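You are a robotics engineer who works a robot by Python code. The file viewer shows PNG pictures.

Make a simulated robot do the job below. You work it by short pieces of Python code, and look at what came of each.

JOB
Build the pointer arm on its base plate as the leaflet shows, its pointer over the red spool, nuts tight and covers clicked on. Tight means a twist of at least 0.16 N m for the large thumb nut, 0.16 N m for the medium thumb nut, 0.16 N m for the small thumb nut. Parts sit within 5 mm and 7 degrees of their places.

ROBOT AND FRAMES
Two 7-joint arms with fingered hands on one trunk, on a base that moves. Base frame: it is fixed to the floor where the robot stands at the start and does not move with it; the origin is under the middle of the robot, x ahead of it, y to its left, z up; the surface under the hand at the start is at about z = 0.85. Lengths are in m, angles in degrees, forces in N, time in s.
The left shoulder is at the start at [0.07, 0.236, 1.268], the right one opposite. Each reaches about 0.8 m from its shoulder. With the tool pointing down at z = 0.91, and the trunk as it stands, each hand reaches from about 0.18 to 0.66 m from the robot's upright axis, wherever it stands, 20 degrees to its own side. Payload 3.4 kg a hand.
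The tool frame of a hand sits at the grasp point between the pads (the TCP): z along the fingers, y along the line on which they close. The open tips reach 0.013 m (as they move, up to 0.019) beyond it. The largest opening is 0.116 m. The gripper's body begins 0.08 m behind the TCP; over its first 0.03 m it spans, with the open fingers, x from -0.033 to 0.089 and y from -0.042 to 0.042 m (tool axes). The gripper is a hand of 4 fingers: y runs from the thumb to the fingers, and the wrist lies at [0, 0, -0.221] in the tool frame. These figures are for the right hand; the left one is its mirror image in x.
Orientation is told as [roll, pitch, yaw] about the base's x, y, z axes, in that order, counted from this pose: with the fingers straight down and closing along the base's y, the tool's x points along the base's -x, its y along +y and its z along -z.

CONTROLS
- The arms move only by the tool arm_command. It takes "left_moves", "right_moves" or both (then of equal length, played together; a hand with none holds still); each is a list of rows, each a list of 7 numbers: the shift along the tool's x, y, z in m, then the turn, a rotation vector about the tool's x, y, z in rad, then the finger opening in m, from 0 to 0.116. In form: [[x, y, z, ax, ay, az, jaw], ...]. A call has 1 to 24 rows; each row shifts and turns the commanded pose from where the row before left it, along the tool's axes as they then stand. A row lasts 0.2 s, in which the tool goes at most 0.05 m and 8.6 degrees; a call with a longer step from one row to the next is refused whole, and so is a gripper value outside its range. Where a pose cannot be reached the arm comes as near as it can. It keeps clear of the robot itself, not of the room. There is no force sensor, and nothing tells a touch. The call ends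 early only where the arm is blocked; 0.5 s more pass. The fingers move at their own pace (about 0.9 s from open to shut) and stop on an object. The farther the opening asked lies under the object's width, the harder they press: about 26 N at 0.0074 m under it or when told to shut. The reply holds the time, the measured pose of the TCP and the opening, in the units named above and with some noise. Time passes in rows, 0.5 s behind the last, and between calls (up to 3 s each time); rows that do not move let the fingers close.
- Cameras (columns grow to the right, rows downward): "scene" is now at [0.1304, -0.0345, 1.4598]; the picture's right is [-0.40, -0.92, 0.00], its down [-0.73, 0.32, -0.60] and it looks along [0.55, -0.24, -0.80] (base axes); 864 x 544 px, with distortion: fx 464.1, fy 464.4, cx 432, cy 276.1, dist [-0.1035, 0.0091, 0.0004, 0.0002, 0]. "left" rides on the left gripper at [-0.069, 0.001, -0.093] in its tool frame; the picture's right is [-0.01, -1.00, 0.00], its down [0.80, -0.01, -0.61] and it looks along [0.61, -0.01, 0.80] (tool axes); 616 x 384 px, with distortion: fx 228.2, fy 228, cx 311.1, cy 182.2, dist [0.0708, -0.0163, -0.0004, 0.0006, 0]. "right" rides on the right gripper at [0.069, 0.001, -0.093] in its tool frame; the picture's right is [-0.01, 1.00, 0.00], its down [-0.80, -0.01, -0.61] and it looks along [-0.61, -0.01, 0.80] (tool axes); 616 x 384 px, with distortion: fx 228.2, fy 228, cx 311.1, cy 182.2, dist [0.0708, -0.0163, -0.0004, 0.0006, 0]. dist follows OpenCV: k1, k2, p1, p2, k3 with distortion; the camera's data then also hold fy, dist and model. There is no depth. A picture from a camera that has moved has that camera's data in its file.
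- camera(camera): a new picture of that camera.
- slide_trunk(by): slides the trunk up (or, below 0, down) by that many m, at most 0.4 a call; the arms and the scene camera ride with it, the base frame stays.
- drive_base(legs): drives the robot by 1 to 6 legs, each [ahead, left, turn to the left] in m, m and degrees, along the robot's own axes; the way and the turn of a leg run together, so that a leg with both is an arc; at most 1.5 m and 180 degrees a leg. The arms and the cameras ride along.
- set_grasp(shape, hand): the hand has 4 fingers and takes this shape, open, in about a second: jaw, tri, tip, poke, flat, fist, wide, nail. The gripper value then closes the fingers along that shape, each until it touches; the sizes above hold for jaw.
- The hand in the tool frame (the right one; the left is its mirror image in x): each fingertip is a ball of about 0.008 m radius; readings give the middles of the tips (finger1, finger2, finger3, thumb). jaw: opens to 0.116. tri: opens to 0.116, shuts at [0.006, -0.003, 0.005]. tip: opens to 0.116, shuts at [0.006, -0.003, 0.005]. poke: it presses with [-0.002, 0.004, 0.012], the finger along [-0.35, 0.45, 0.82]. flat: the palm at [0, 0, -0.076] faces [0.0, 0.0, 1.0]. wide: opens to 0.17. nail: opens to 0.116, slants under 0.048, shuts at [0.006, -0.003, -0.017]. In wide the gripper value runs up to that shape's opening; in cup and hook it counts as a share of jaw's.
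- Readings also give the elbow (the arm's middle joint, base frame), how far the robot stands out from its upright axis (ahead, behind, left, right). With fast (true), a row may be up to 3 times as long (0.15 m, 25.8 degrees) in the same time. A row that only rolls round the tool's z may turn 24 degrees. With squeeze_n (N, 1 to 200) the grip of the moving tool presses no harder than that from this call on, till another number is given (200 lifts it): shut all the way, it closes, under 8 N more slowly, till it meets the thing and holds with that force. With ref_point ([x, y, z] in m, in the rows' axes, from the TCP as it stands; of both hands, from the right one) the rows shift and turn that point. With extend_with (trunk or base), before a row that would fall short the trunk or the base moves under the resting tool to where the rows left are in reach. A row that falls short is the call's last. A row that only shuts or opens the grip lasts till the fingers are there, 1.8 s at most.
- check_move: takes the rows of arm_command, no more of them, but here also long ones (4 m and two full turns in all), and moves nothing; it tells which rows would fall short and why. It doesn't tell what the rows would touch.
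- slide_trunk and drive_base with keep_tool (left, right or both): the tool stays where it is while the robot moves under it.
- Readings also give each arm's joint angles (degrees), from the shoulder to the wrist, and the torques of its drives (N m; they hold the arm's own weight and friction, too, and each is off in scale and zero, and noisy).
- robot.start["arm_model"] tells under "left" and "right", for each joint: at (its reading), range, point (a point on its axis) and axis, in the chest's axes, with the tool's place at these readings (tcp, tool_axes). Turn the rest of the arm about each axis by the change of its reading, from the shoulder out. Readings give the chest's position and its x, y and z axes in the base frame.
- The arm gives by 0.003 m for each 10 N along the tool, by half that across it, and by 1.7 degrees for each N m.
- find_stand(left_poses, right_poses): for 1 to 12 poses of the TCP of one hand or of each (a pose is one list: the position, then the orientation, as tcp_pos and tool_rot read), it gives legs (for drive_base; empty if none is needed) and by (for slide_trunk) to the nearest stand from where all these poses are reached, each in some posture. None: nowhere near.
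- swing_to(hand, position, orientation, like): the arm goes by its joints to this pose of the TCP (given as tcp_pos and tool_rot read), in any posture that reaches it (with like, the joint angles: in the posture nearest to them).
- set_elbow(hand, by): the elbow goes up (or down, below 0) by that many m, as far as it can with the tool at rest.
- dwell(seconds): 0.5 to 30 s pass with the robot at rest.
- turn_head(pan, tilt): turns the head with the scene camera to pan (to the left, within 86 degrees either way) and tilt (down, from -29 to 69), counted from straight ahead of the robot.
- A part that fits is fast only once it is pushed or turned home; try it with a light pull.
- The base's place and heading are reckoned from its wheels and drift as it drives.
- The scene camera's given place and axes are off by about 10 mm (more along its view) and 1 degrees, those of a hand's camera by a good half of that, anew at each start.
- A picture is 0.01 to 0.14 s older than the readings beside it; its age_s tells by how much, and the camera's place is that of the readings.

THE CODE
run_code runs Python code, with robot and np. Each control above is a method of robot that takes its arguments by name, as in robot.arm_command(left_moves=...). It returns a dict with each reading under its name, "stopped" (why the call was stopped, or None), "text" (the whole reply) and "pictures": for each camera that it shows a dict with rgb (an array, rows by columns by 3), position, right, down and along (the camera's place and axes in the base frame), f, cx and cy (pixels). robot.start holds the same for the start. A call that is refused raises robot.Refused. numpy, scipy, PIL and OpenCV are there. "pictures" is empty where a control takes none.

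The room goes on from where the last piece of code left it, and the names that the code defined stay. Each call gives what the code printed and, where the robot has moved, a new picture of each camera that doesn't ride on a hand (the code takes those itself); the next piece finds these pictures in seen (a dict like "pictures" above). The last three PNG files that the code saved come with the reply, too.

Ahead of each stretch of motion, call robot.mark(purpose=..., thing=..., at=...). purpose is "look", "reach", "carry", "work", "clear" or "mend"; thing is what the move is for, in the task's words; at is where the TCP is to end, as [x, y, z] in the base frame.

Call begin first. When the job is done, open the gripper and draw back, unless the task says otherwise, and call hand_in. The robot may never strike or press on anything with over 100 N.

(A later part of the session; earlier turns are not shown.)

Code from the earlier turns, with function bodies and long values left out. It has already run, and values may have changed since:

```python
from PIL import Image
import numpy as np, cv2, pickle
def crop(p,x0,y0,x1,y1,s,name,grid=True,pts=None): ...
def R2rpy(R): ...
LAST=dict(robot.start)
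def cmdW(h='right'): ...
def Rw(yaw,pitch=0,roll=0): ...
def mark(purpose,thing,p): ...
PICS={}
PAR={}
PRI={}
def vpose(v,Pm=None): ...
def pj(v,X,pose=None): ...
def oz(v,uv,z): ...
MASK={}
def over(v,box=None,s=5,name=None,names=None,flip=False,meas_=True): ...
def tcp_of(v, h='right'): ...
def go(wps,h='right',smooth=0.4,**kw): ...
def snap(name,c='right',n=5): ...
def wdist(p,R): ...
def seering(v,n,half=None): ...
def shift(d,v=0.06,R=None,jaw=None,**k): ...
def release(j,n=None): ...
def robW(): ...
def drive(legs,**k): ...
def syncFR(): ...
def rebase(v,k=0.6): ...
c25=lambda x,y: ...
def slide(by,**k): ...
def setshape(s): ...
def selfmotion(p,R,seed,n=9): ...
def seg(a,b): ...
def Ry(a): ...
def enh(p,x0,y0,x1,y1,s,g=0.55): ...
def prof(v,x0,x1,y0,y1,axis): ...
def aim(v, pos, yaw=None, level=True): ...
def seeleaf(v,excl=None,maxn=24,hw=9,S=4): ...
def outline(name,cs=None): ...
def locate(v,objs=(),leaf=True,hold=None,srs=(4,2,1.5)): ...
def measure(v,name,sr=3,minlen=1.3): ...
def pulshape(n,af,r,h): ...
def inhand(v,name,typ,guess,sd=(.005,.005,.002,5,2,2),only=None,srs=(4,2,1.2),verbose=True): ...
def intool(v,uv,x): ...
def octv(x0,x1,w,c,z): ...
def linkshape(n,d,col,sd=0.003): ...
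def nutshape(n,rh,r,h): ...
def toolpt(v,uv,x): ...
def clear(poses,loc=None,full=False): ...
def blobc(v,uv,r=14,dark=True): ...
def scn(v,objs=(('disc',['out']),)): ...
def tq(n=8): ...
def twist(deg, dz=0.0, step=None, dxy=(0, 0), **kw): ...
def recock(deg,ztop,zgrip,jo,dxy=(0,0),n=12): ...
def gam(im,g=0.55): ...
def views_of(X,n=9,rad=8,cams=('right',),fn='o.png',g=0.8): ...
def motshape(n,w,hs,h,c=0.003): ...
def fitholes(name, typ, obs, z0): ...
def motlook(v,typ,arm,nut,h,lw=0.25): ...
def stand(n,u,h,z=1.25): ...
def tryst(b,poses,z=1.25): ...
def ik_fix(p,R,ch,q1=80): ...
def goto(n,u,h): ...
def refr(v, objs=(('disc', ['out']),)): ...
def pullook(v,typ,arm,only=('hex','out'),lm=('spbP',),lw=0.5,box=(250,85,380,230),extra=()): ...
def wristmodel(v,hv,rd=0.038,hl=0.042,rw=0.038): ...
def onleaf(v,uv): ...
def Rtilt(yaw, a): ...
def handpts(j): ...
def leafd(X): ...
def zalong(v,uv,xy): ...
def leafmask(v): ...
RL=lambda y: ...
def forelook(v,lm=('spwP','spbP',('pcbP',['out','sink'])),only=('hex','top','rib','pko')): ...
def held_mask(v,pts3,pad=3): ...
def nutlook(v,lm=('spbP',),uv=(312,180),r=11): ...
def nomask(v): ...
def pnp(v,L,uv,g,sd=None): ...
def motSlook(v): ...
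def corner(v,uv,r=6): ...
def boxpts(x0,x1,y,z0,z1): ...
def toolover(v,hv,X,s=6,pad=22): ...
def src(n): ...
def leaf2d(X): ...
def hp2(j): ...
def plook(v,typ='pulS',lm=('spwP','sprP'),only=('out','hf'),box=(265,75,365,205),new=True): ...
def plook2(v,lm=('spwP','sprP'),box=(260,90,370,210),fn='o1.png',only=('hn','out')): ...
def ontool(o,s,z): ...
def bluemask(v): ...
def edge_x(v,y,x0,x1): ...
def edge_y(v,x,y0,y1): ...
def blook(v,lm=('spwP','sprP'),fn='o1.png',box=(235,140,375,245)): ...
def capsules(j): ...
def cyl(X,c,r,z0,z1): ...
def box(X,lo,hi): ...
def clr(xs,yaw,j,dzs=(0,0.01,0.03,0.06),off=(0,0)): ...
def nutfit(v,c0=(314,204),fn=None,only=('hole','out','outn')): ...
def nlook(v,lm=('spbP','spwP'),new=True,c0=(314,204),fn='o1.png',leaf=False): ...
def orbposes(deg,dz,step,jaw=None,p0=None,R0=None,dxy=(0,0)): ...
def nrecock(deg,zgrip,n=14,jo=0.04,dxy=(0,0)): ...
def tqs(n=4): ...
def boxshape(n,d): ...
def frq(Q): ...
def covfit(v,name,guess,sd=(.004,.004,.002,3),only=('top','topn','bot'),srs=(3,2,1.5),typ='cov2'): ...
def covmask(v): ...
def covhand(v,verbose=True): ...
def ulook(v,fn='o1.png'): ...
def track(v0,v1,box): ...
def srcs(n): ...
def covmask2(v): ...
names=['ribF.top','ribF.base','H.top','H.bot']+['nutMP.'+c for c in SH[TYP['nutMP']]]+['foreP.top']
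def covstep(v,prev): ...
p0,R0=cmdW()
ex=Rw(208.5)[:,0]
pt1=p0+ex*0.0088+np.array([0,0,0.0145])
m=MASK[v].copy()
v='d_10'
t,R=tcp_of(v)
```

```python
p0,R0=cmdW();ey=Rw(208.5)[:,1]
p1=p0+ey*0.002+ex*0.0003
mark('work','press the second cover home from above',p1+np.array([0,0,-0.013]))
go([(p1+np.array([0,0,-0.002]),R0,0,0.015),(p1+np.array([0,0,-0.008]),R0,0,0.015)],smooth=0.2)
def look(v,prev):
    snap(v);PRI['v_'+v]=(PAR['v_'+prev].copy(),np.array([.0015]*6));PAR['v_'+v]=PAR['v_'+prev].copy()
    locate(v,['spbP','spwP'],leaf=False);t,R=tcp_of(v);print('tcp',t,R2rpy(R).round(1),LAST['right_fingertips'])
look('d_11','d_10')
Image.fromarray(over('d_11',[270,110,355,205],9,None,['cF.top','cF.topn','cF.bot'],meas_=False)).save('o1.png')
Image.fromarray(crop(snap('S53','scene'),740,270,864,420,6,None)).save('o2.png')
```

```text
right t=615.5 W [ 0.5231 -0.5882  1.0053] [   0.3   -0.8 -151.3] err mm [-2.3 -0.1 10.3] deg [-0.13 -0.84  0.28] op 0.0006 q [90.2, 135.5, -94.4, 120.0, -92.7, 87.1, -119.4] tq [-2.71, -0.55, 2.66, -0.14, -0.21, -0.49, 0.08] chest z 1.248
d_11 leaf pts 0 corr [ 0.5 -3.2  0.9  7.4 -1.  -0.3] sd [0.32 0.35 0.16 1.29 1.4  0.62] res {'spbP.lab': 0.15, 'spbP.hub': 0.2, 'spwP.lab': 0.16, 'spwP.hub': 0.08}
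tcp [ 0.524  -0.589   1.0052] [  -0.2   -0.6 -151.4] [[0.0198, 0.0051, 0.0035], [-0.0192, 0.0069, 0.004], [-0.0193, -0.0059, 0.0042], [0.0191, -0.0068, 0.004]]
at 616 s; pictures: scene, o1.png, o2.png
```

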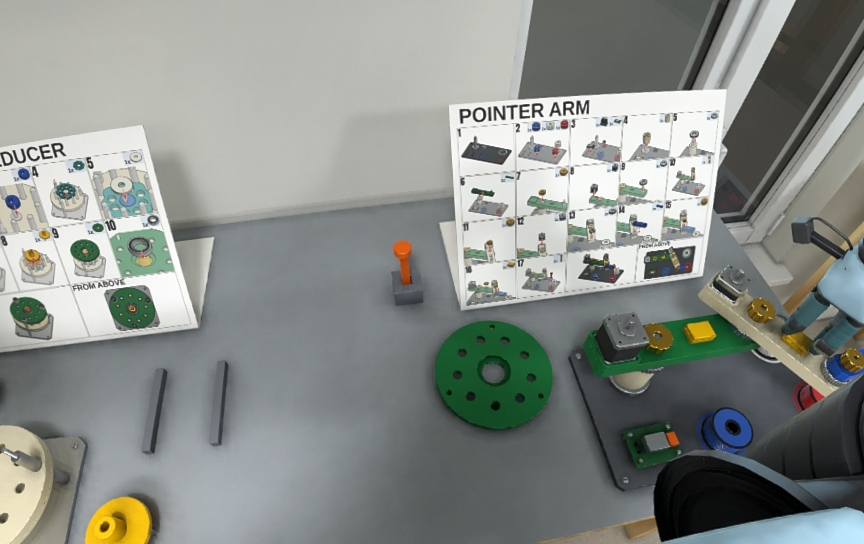

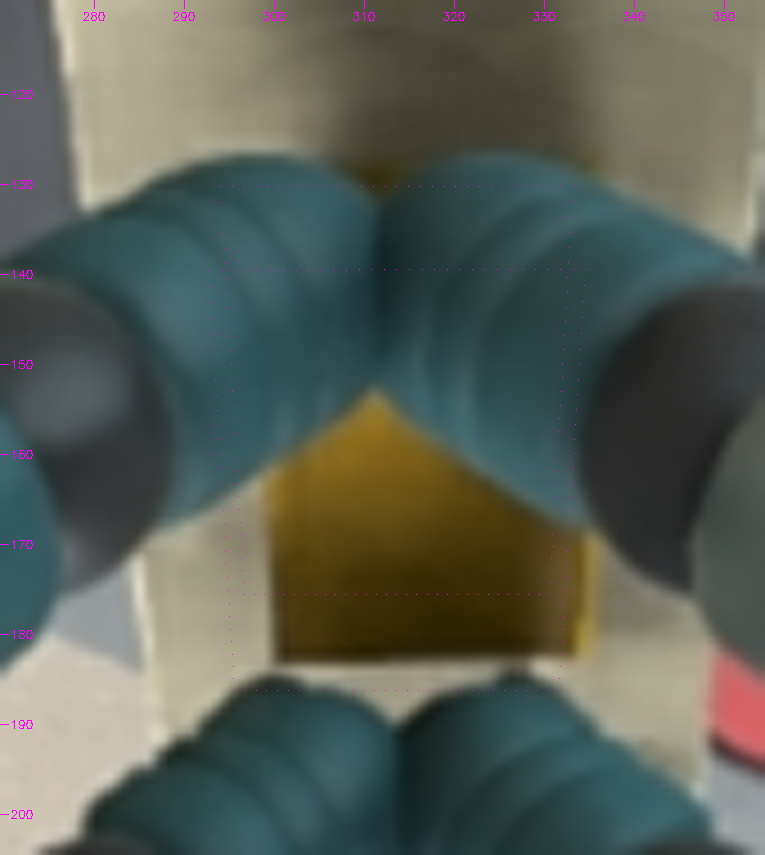

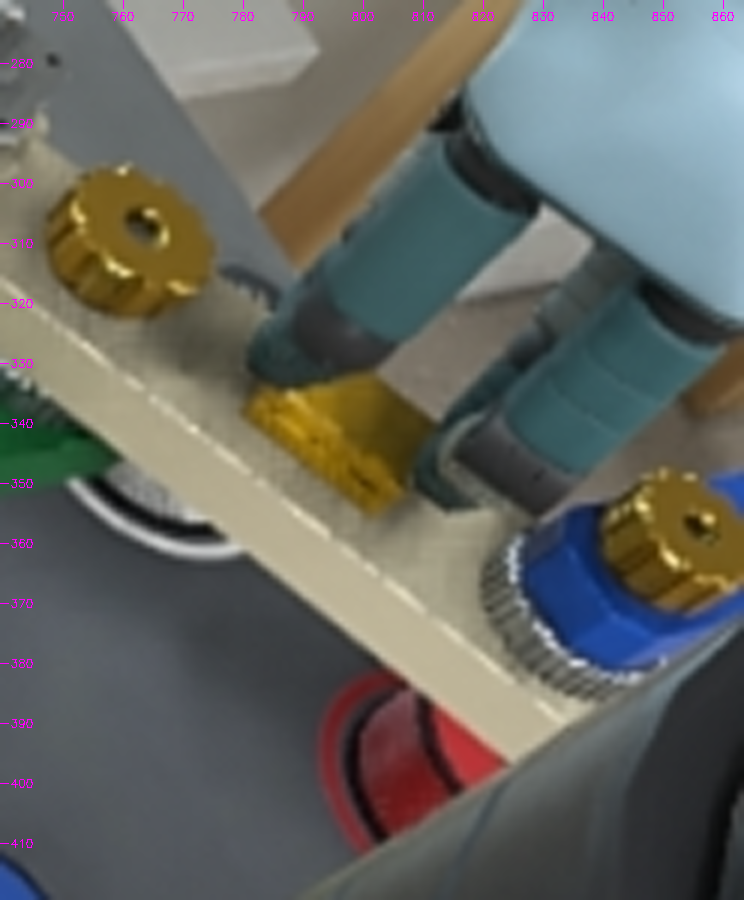

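```python
def edges_link(v):
    g=cv2.cvtColor(PICS[v]['rgb'],cv2.COLOR_RGB2GRAY).astype(float)
    out=[]
    for y in (8,20,60,80,100,115):
        r=g[y-1:y+2].mean(0);d=np.diff(r)
        i=245+np.argmax(d[245:282]);j=342+np.argmin(d[342:380])
        f=lambda i:i+0.5+(d[i-1]-d[i+1])/2/(d[i-1]+d[i+1]-2*d[i])
        out.append((y,f(i),f(j)))
    return np.array(out)
for v in ['d_1','d_2','d_3','d_4','d_5','d_6','d_7','d_8','d_9','d_10','d_11']:
    E=edges_link(v)[2:]
    L=np.array([oz(v,(e[1],e[0]),0.98) for e in E]);Rr=np.array([oz(v,(e[2],e[0]),0.98) for e in E])
    o,C=vpose(v);w=np.abs((Rr-L)@ey).mean();c=((L+Rr)/2-np.array([0.5237,-0.5882,0]))@ey
    dz=(o[2]-0.98)*(1-0.0434/w)
    print(v,'width %.2f dz %.2f'%(w*1000,dz*1000),'lat',(c*1000).round(2),'tcp',tcp_of(v)[0].round(4),'tq3',PICS[v]['read']['right_joint torques'][2])
Image.fromarray(np.hstack([crop(PICS[k],250,0,380,260,3,None) for k in ['d_9','d_10','d_11']])).save('p1.png')
Image.fromarray(np.hstack([crop(PICS[k],690,250,864,420,4,None) for k in ['S51','S52','S53']])).save('p2.png')
```

```text
d_1 width 52.06 dz 24.93 lat [ 7.41  8.09 -0.13  0.01] tcp [ 0.5171 -0.5945  1.0319] tq3 5.9
d_2 width 44.02 dz 1.69 lat [0.23 0.23 0.32 0.31] tcp [ 0.5166 -0.5929  1.0046] tq3 5.84
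d_3 width 43.96 dz 1.43 lat [0.31 0.35 0.36 0.39] tcp [ 0.5164 -0.5939  0.9972] tq3 5.77
d_4 width 43.80 dz 1.00 lat [0.36 0.45 0.46 0.42] tcp [ 0.5167 -0.5933  0.9939] tq3 5.36
d_5 width 43.61 dz 0.53 lat [0.55 0.52 0.59 0.57] tcp [ 0.5163 -0.5933  0.9925] tq3 1.23
d_6 width 43.93 dz 1.33 lat [0.47 0.5  0.48 0.37] tcp [ 0.5162 -0.5934  0.9949] tq3 6.16
d_7 width 43.91 dz 1.29 lat [0.24 0.17 0.18 0.11] tcp [ 0.5159 -0.5933  0.9966] tq3 6.25
d_8 width 43.85 dz 1.12 lat [0.57 0.69 0.71 0.74] tcp [ 0.5169 -0.5936  0.994 ] tq3 5.33
d_9 width 46.33 dz 6.90 lat [ 0.5   0.64  0.64 -4.15] tcp [ 0.5171 -0.5936  0.9932] tq3 6.0
d_10 width 46.54 dz 8.36 lat [0.77 6.02 1.15 1.4 ] tcp [ 0.5235 -0.5884  1.0081] tq3 6.09
d_11 width 46.03 dz 6.93 lat [1.25 6.43 1.82 2.06] tcp [ 0.524  -0.589   1.0052] tq3 2.66
at 616 s; pictures: p1.png
```

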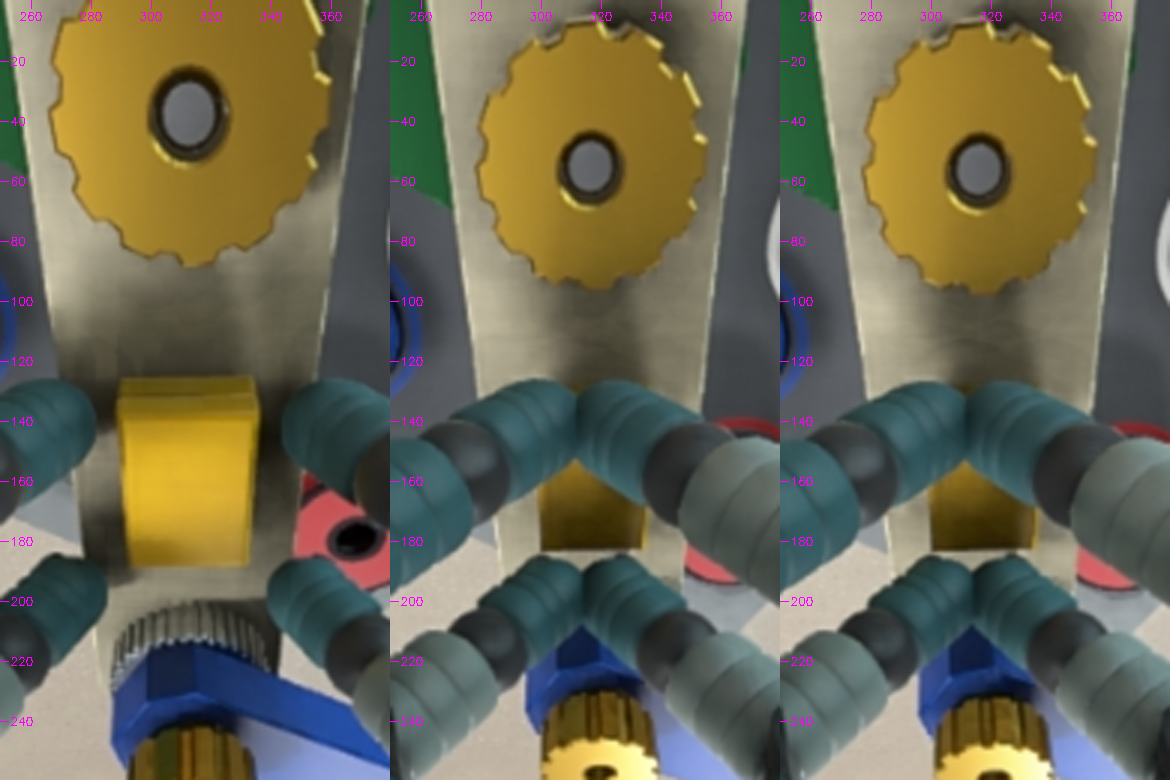

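```python
c0=np.array([0.5237,-0.5882,0.98])
def linkfit(v,show=False):
    g=PICS[v]['rgb'].astype(float).sum(2);from scipy.ndimage import map_coordinates as mc
    res=[]
    for s in np.arange(0.014,0.075,0.004):
        e=[]
        for sg in (-1,1):
            q=pj(v,c0+ex*s+ey*sg*0.0217)[0]
            if q[1]<3 or q[1]>122:break
            xs=q[0]+np.arange(-5,5.01,0.25);pr=np.mean([mc(g,[np.full_like(xs,q[1]+k),xs-sg*k*0.09],order=3) for k in (-1,0,1)],0);d=np.gradient(pr)*(-sg)
            i=np.argmax(d[2:-2])+2;x=xs[i]+0.25*(d[i-1]-d[i+1])/2/(d[i-1]+d[i+1]-2*d[i])
            e.append((oz(v,(x,q[1]),0.98)-c0)@ey)
        if len(e)==2:res.append((s,e[1]-e[0],(e[0]+e[1])/2))
    res=np.array(res);o,C=vpose(v);dz=(o[2]-0.98)*(1-0.0434/res[:,1])
    a=res[:,0]<0.04
    print(v,'dz near rib %.2f near elbow %.2f'%(np.median(dz[a])*1000,np.median(dz[~a])*1000),'lat %.2f %.2f'%(np.median(res[a,2])*1000,np.median(res[~a,2])*1000),'tcp',tcp_of(v)[0].round(4),'tq3',PICS[v]['read']['right_joint torques'][2])
for v in ['d_1','d_2','d_3','d_4','d_5','d_6','d_7','d_8','d_9','d_10','d_11']:linkfit(v)
for b in [(296,230,340,262),(275,35,355,100),(297,170,338,186),(370,30,460,120),(180,70,260,140)]:print(b,track('d_10','d_11',b))
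Image.fromarray(np.hstack([crop(PICS[k],690,250,864,420,3,None) for k in ['S51','S52','S53']])).save('o2.png')
```

```text
d_1 dz near rib 2.46 near elbow 3.27 lat -0.16 -0.27 tcp [ 0.5171 -0.5945  1.0319] tq3 5.9
d_2 dz near rib 1.46 near elbow 1.98 lat 0.34 0.24 tcp [ 0.5166 -0.5929  1.0046] tq3 5.84
d_3 dz near rib 0.99 near elbow 1.55 lat 0.34 0.31 tcp [ 0.5164 -0.5939  0.9972] tq3 5.77
d_4 dz near rib 1.08 near elbow 1.36 lat 0.43 0.41 tcp [ 0.5167 -0.5933  0.9939] tq3 5.36
d_5 dz near rib 0.10 near elbow 0.90 lat 0.55 0.59 tcp [ 0.5163 -0.5933  0.9925] tq3 1.23
d_6 dz near rib 1.22 near elbow 1.56 lat 0.48 0.49 tcp [ 0.5162 -0.5934  0.9949] tq3 6.16
d_7 dz near rib 1.13 near elbow 1.52 lat 0.19 0.23 tcp [ 0.5159 -0.5933  0.9966] tq3 6.25
d_8 dz near rib 0.92 near elbow 1.40 lat 0.64 0.58 tcp [ 0.5169 -0.5936  0.994 ] tq3 5.33
d_9 dz near rib 1.36 near elbow 1.85 lat 0.61 0.49 tcp [ 0.5171 -0.5936  0.9932] tq3 6.0
d_10 dz near rib 0.96 near elbow 1.98 lat 1.18 0.68 tcp [ 0.5235 -0.5884  1.0081] tq3 6.09
d_11 dz near rib 0.19 near elbow 1.20 lat 1.77 1.06 tcp [ 0.524  -0.589   1.0052] tq3 2.66
(296, 230, 340, 262) [1.33 1.7 ]
(275, 35, 355, 100) [-0.67  0.97]
(297, 170, 338, 186) [0.04 0.  ]
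(370, 30, 460, 120) [0.09 1.44]
(180, 70, 260, 140) [-1.84  1.44]
at 616 s; pictures: o2.png
```

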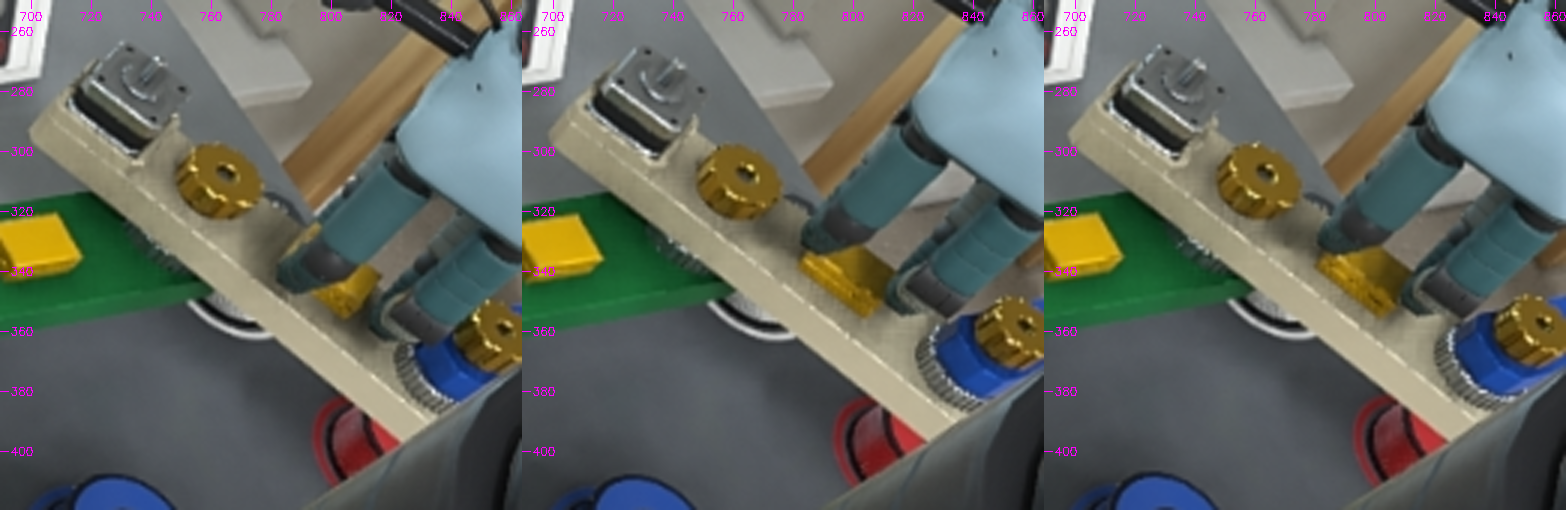

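```python
shift([0,0,-0.004],v=0.015)
look('d_12','d_11');linkfit('d_12')
for b in [(296,230,340,262),(275,35,355,100),(297,170,338,186),(370,30,460,120),(180,70,260,140)]:print(b,track('d_11','d_12',b))
Image.fromarray(np.hstack([crop(PICS[k],250,0,380,260,3,None) for k in ['d_10','d_11','d_12']])).save('p1.png')
```

```text
right t=616.4 W [ 0.5218 -0.587   1.0037] [   0.2   -0.6 -151.4] err mm [-3.6  1.1 12.7] deg [ 0.05 -0.97  0.18] op 0.0013 q [90.1, 135.7, -94.6, 120.1, -92.8, 86.5, -119.5] tq [-3.4, -1.52, 0.78, -0.47, 0.0, -0.65, 0.07] chest z 1.249
d_12 leaf pts 0 corr [ 0.2 -3.9  0.2  6.9 -1.4 -2. ] sd [0.32 0.35 0.16 1.29 1.4  0.62] res {'spbP.lab': 0.13, 'spbP.hub': 0.24, 'spwP.lab': 0.17, 'spwP.hub': 0.07}
tcp [ 0.5233 -0.5887  1.0041] [  -0.    -0.3 -151.4] [[0.0195, 0.0057, 0.0029], [-0.0192, 0.0069, 0.004], [-0.0193, -0.0045, 0.0046], [0.018, -0.0071, 0.0029]]
d_12 dz near rib -0.66 near elbow 0.52 lat 1.66 0.91 tcp [ 0.5233 -0.5887  1.0041] tq3 0.78
(296, 230, 340, 262) [0.6  0.68]
(275, 35, 355, 100) [1.15 0.24]
(297, 170, 338, 186) [0.62 0.31]
(370, 30, 460, 120) [0.67 0.2 ]
(180, 70, 260, 140) [-0.02  0.78]
at 616 s; pictures: scene, p1.png
```

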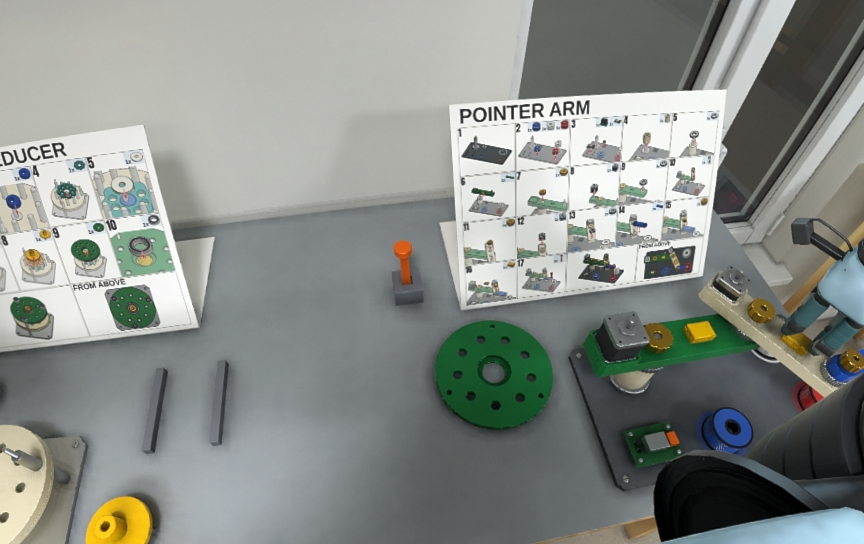

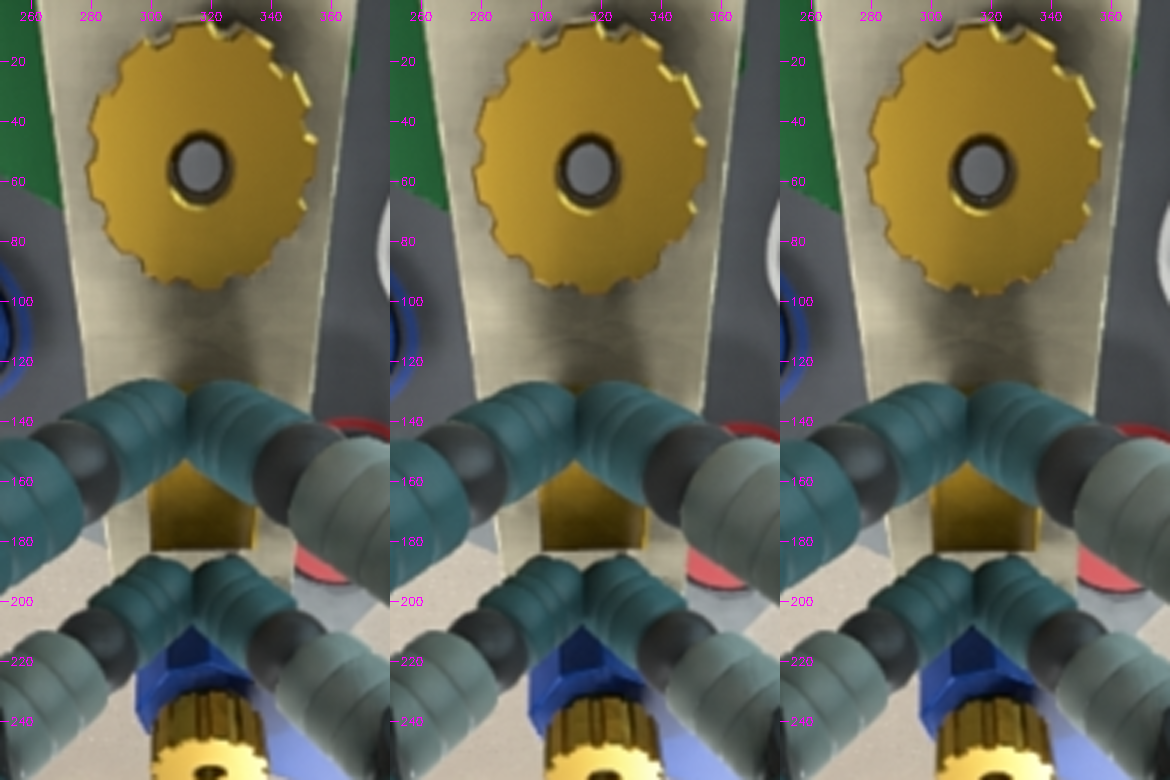

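```python
cF=np.array([0.5243,-0.5891,0.9930])
Rp=Rw(163.5)
t,Rt=tcp_of('d_12');pc,Rc=cmdW()
off=np.array([0.5235,-0.5884,1.0081])-(p0)   # real minus commanded when unloaded (view d_10)
print('off',off*1000)
tip=np.array([-0.019,0.0,0.004])
tgt=cF+np.array([0,0,0.008+0.004])-Rp@tip
pg=tgt-off
print(pc,pg)
wps=[(pc+np.array([0,0,0.0135]),R0,0,0.04),(pg+np.array([0,0,0.001]),Rp,0,0.05)]
mark('work','press the second cover home at its middle',tgt+np.array([0,0,-0.005]))
go(wps,smooth=0.2,squeeze_n=30)
look('d_13','d_10')
v='d_13'
Image.fromarray(over(v,[230,90,400,250],5,None,['cF.top','cF.topn','cF.bot'],meas_=False)).save('o1.png')
Image.fromarray(crop(snap('S54','scene'),740,270,864,420,6,None)).save('o2.png')
t,R=tcp_of(v);print('far tips centre',t+R@tip)
```

```text
off [-0.6759 -1.9173  5.0518]
[ 0.5254 -0.5881  0.991 ] [ 0.5432 -0.5926  1.0039]
right t=618.9 W [ 0.5423 -0.5933  1.0111] [ -0.2   0.4 163.9] err mm [-0.9 -0.7  6.2] deg [ 0.08 -0.44  0.4 ] op 0.0 q [90.5, 132.7, -92.7, 117.0, -91.3, 87.5, -74.9] tq [-1.59, -0.71, 6.54, -0.41, 0.04, 0.11, 0.12] chest z 1.2465
d_13 leaf pts 0 corr [-0.6 -5.  -1.   7.7 -0.6 -1.6] sd [0.31 0.33 0.27 1.28 1.43 0.83] res {'spbP.lab': 0.53, 'spbP.hub': 0.11, 'spwP.lab': 0.12, 'spwP.hub': 0.12}
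tcp [ 0.5429 -0.5955  1.01  ] [ -0.7   0.3 163.9] [[0.019, 0.0052, 0.0033], [-0.0191, 0.006, 0.0039], [-0.0194, -0.0055, 0.0033], [0.0194, -0.0057, 0.0037]]
far tips centre [ 0.5247 -0.5901  1.0059]
at 619 s; pictures: scene, o1.png, o2.png
```

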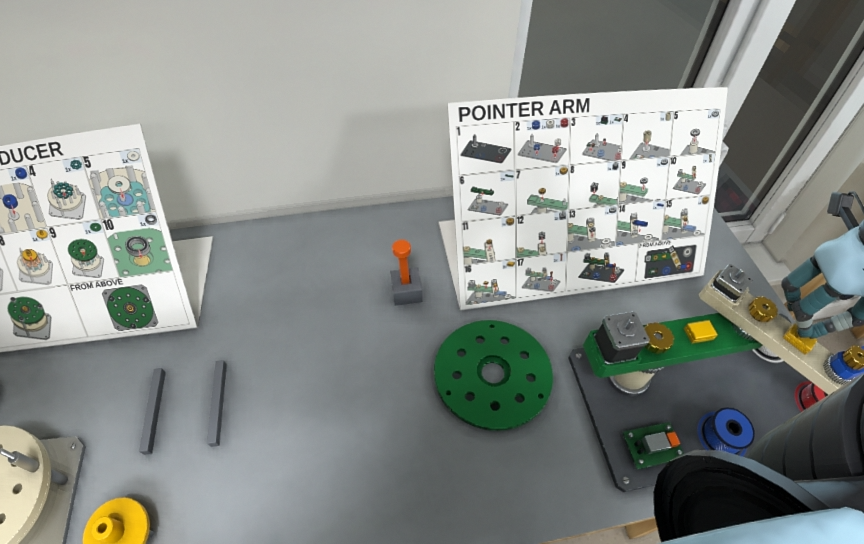

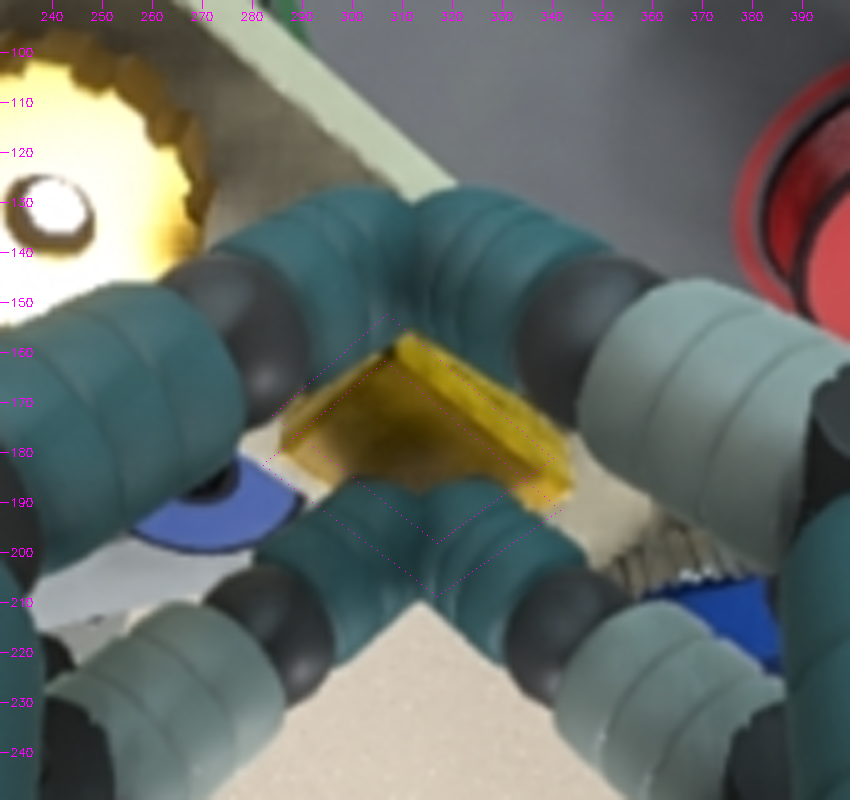

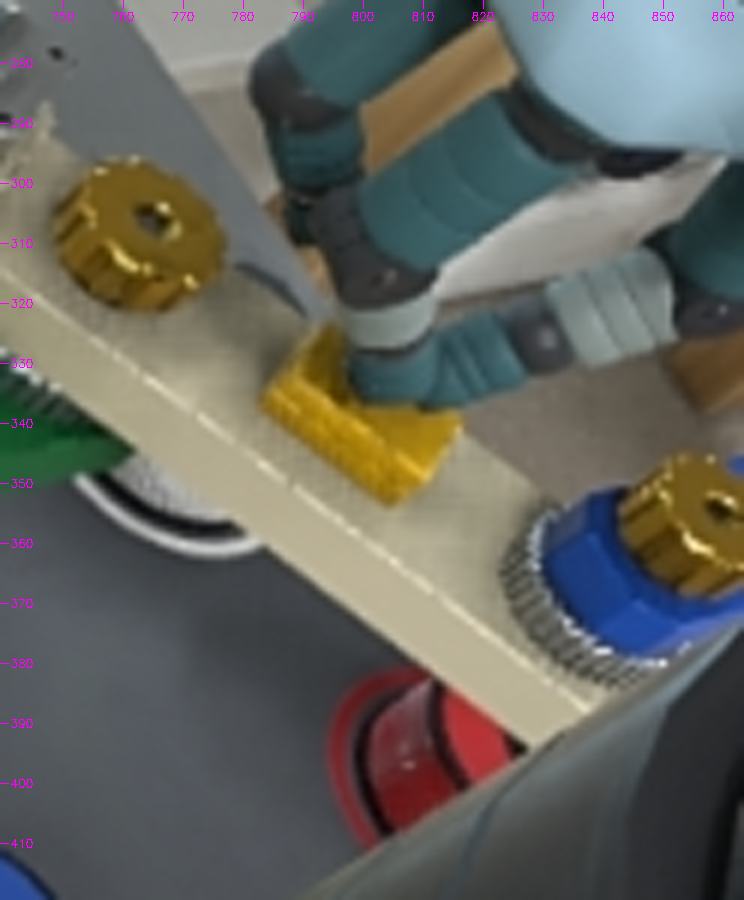

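```python
for k in ['S48','S49','S50','S51','S52','S53','S54']:
    print(k,'motS',track('S48',k,(715,265,752,298)),'nutM',track('S48',k,(748,298,777,324)),'nutS',track('S48',k,(838,350,854,374)),'red',track('S48',k,(790,388,812,410)),'blue',track('S48',k,(700,408,755,448)),'motL',track('S48',k,(598,310,650,360)),'cov1',track('S48',k,(682,318,720,345)))
v='d_13'
names=['foreP.top','nutMP.hole','nutMP.out','bluP.top','bluP.sq','sprP.lab','sprP.hub','spwP.lab','spbP.lab']
Image.fromarray(over(v,[100,0,616,300],3,None,names,meas_=False)).save('p1.png')
Image.fromarray(np.hstack([crop(PICS[k],690,250,864,420,4,None) for k in ['S48','S54']])).save('p2.png')
```

```text
S48 motS [-0.    0.01] nutM [-0.01 -0.  ] nutS [-0.03 -0.  ] red [ 0.02 -0.  ] blue [ 0.01 -0.02] motL [-0.   -0.01] cov1 [0. 0.]
S49 motS [ 1.34 -2.08] nutM [ 1.01 -1.76] nutS [ 1.17 -1.11] red [ 1.23 -1.15] blue [ 1.2  -1.63] motL [ 1.55 -2.04] cov1 [ 1.18 -1.62]
S50 motS [ 1.63 -1.64] nutM [ 2.3  -1.49] nutS [ 2.75 -1.  ] red [ 1.97 -1.09] blue [ 1.78 -0.84] motL [ 1.3  -1.45] cov1 [ 1.89 -1.25]
S51 motS [ 1.44 -2.11] nutM [ 2.19 -1.31] nutS [ 2.64 -0.87] red [ 1.85 -1.  ] blue [ 1.66 -0.79] motL [ 1.14 -1.37] cov1 [ 1.69 -1.16]
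S52 motS [ 0.82 -0.82] nutM [ 1.19 -1.14] nutS [ 1.99 -2.68] red [ 1.48 -1.53] blue [ 1.12 -0.55] motL [ 1.13 -0.78] cov1 [ 1.23 -0.8 ]
S53 motS [ 0.24 -1.03] nutM [ 0.02 -1.67] nutS [ 0.92 -3.06] red [ 0.98 -1.68] blue [ 1.03 -1.34] motL [ 1.64 -1.72] cov1 [ 0.86 -1.15]
S54 motS [ 1.24 -1.3 ] nutM [ 2.25 -2.44] nutS [ 5.01 -5.12] red [ 2.29 -1.19] blue [ 2.12 -1.16] motL [ 1.54 -1.67] cov1 [ 2.09 -1.89]
at 619 s; pictures: p1.png, p2.png
```

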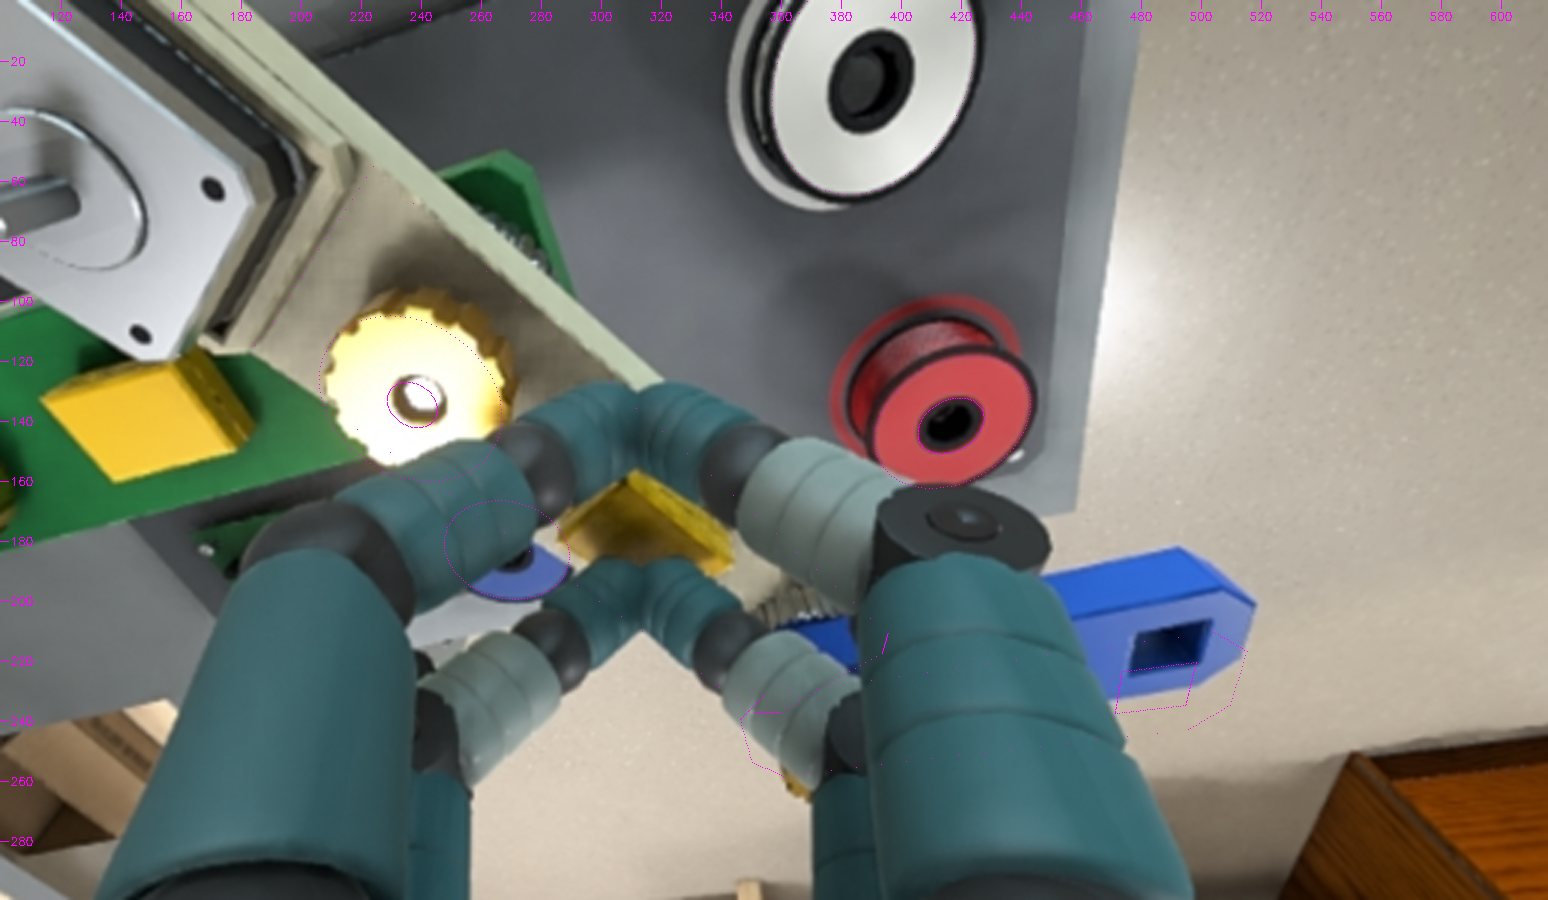

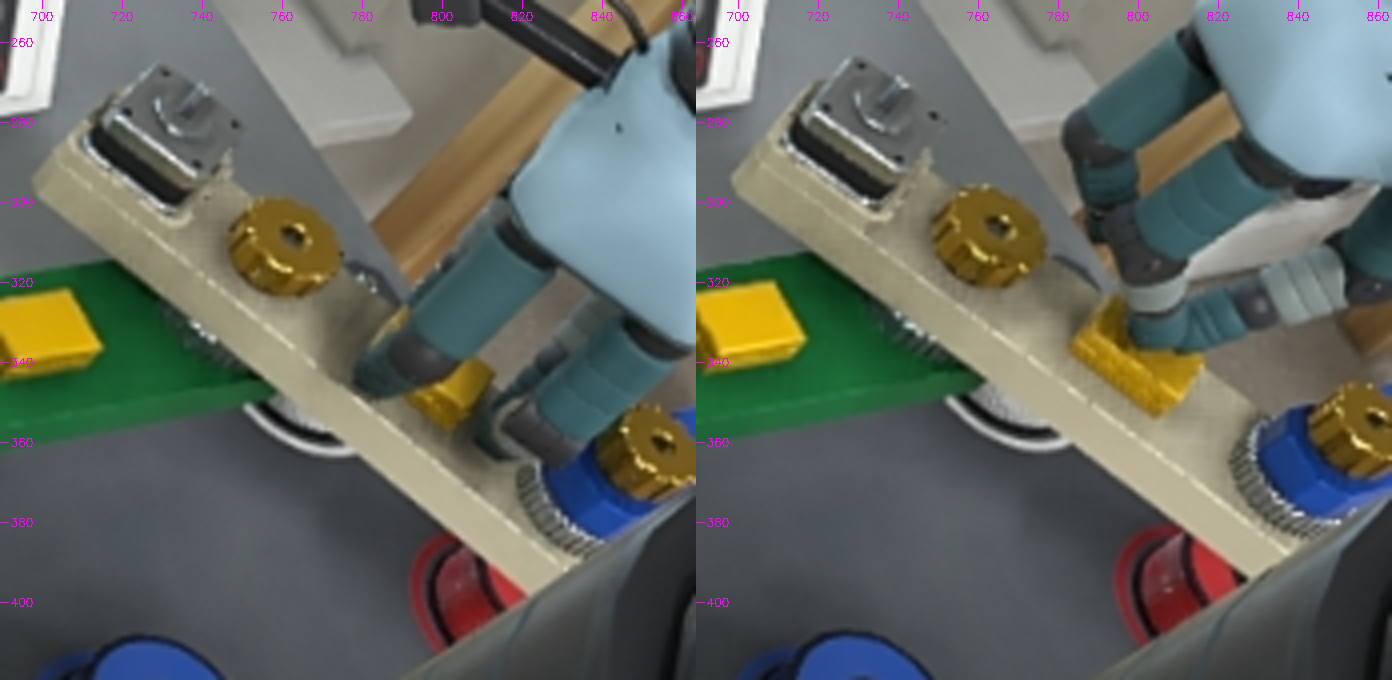

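```python
shift([0.0003,-0.0005,-0.0105],v=0.02)
look('d_14','d_13')
for b in [(215,100,268,135),(470,185,520,232),(285,165,345,186),(380,100,445,155)]:print(b,track('d_13','d_14',b))
Image.fromarray(np.hstack([crop(PICS[k],230,90,400,250,4,None) for k in ['d_13','d_14']])).save('o1.png')
Image.fromarray(crop(snap('S55','scene'),740,270,864,420,6,None)).save('o2.png')
```

```text
right t=620.1 W [ 0.542  -0.5936  1.0052] [  0.    0.3 164. ] err mm [-1.5 -0.5 10.8] deg [-0.08 -0.29  0.5 ] op 0.0001 q [90.1, 132.2, -93.9, 116.6, -91.8, 86.3, -74.8] tq [-2.2, -1.61, 2.66, 0.33, 0.6, -0.55, 0.14] chest z 1.2467
d_14 leaf pts 0 corr [-0.8 -3.8 -0.3  9.4  0.1 -1.5] sd [0.3  0.32 0.26 1.27 1.43 0.82] res {'spbP.hub': 0.16, 'spwP.lab': 0.12, 'spwP.hub': 0.12}
tcp [ 0.5427 -0.5954  1.0038] [ -0.5   0.2 163.8] [[0.0187, 0.0035, 0.0033], [-0.0194, 0.0056, 0.0037], [-0.019, -0.0034, 0.0032], [0.0193, -0.0048, 0.003]]
(215, 100, 268, 135) [-1.6   3.27]
(470, 185, 520, 232) [-0.26  2.88]
(285, 165, 345, 186) [-0.41  3.04]
(380, 100, 445, 155) [1.49 1.83]
at 620 s; pictures: scene, o1.png, o2.png
```

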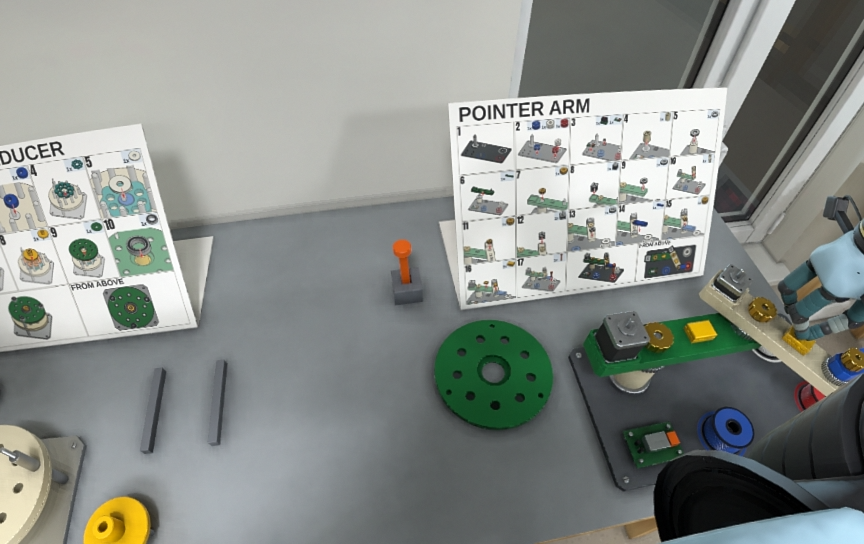

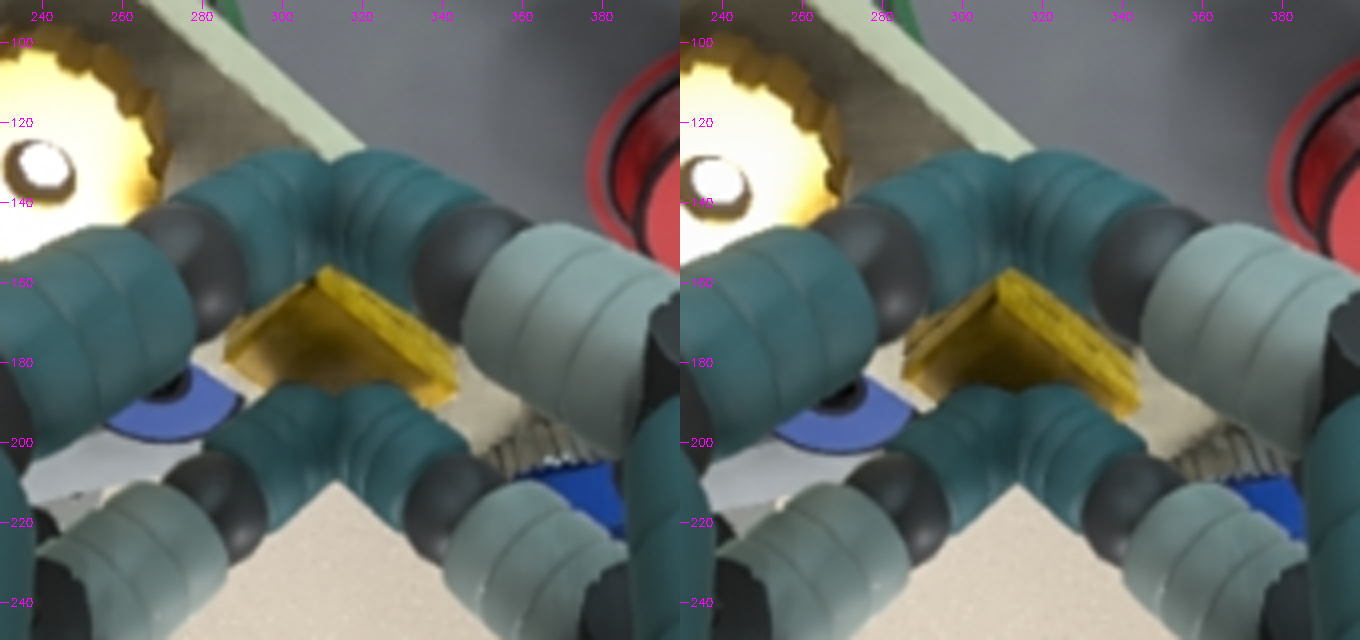

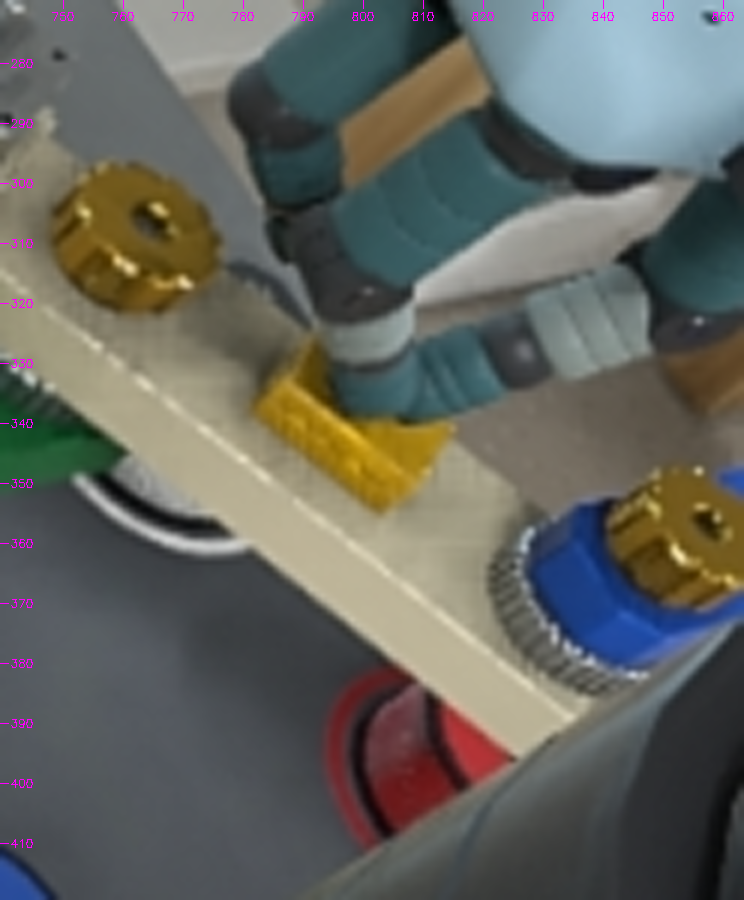

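```python
shift([0,0,-0.0055],v=0.02)
look('d_15','d_14')
for b in [(215,100,268,135),(470,185,520,232),(285,165,345,186),(380,100,445,155),(355,195,385,222)]:print(b,track('d_14','d_15',b))
Image.fromarray(np.hstack([crop(PICS[k],230,90,400,250,4,None) for k in ['d_14','d_15']])).save('p1.png')
Image.fromarray(crop(snap('S56','scene'),740,270,864,420,6,None)).save('p2.png')
```

```text
right t=621.0 W [ 0.5421 -0.5935  1.002 ] [  0.1   0.2 164. ] err mm [-1.4 -0.4 13.1] deg [-0.15 -0.16  0.5 ] op 0.0001 q [89.9, 131.9, -94.2, 116.4, -92.0, 86.0, -74.8] tq [-2.78, -2.11, 0.0, 0.88, 0.95, -0.87, 0.14] chest z 1.2466
d_15 leaf pts 0 corr [-0.6 -4.1 -0.4  9.7  0.2 -2.1] sd [0.3  0.31 0.26 1.26 1.43 0.82] res {'spbP.hub': 0.08, 'spwP.lab': 0.06, 'spwP.hub': 0.09}
tcp [ 0.5425 -0.5956  1.0018] [ -0.4  -0.  163.9] [[0.0187, 0.0035, 0.0033], [-0.0194, 0.0056, 0.0037], [-0.019, -0.0034, 0.0032], [0.0193, -0.0048, 0.003]]
(215, 100, 268, 135) [ 0.22 -0.15]
(470, 185, 520, 232) [-2.04 -0.62]
(285, 165, 345, 186) [0.1  0.05]
(380, 100, 445, 155) [0.36 0.09]
(355, 195, 385, 222) [-0.14 -0.15]
at 621 s; pictures: scene, p1.png, p2.png
```

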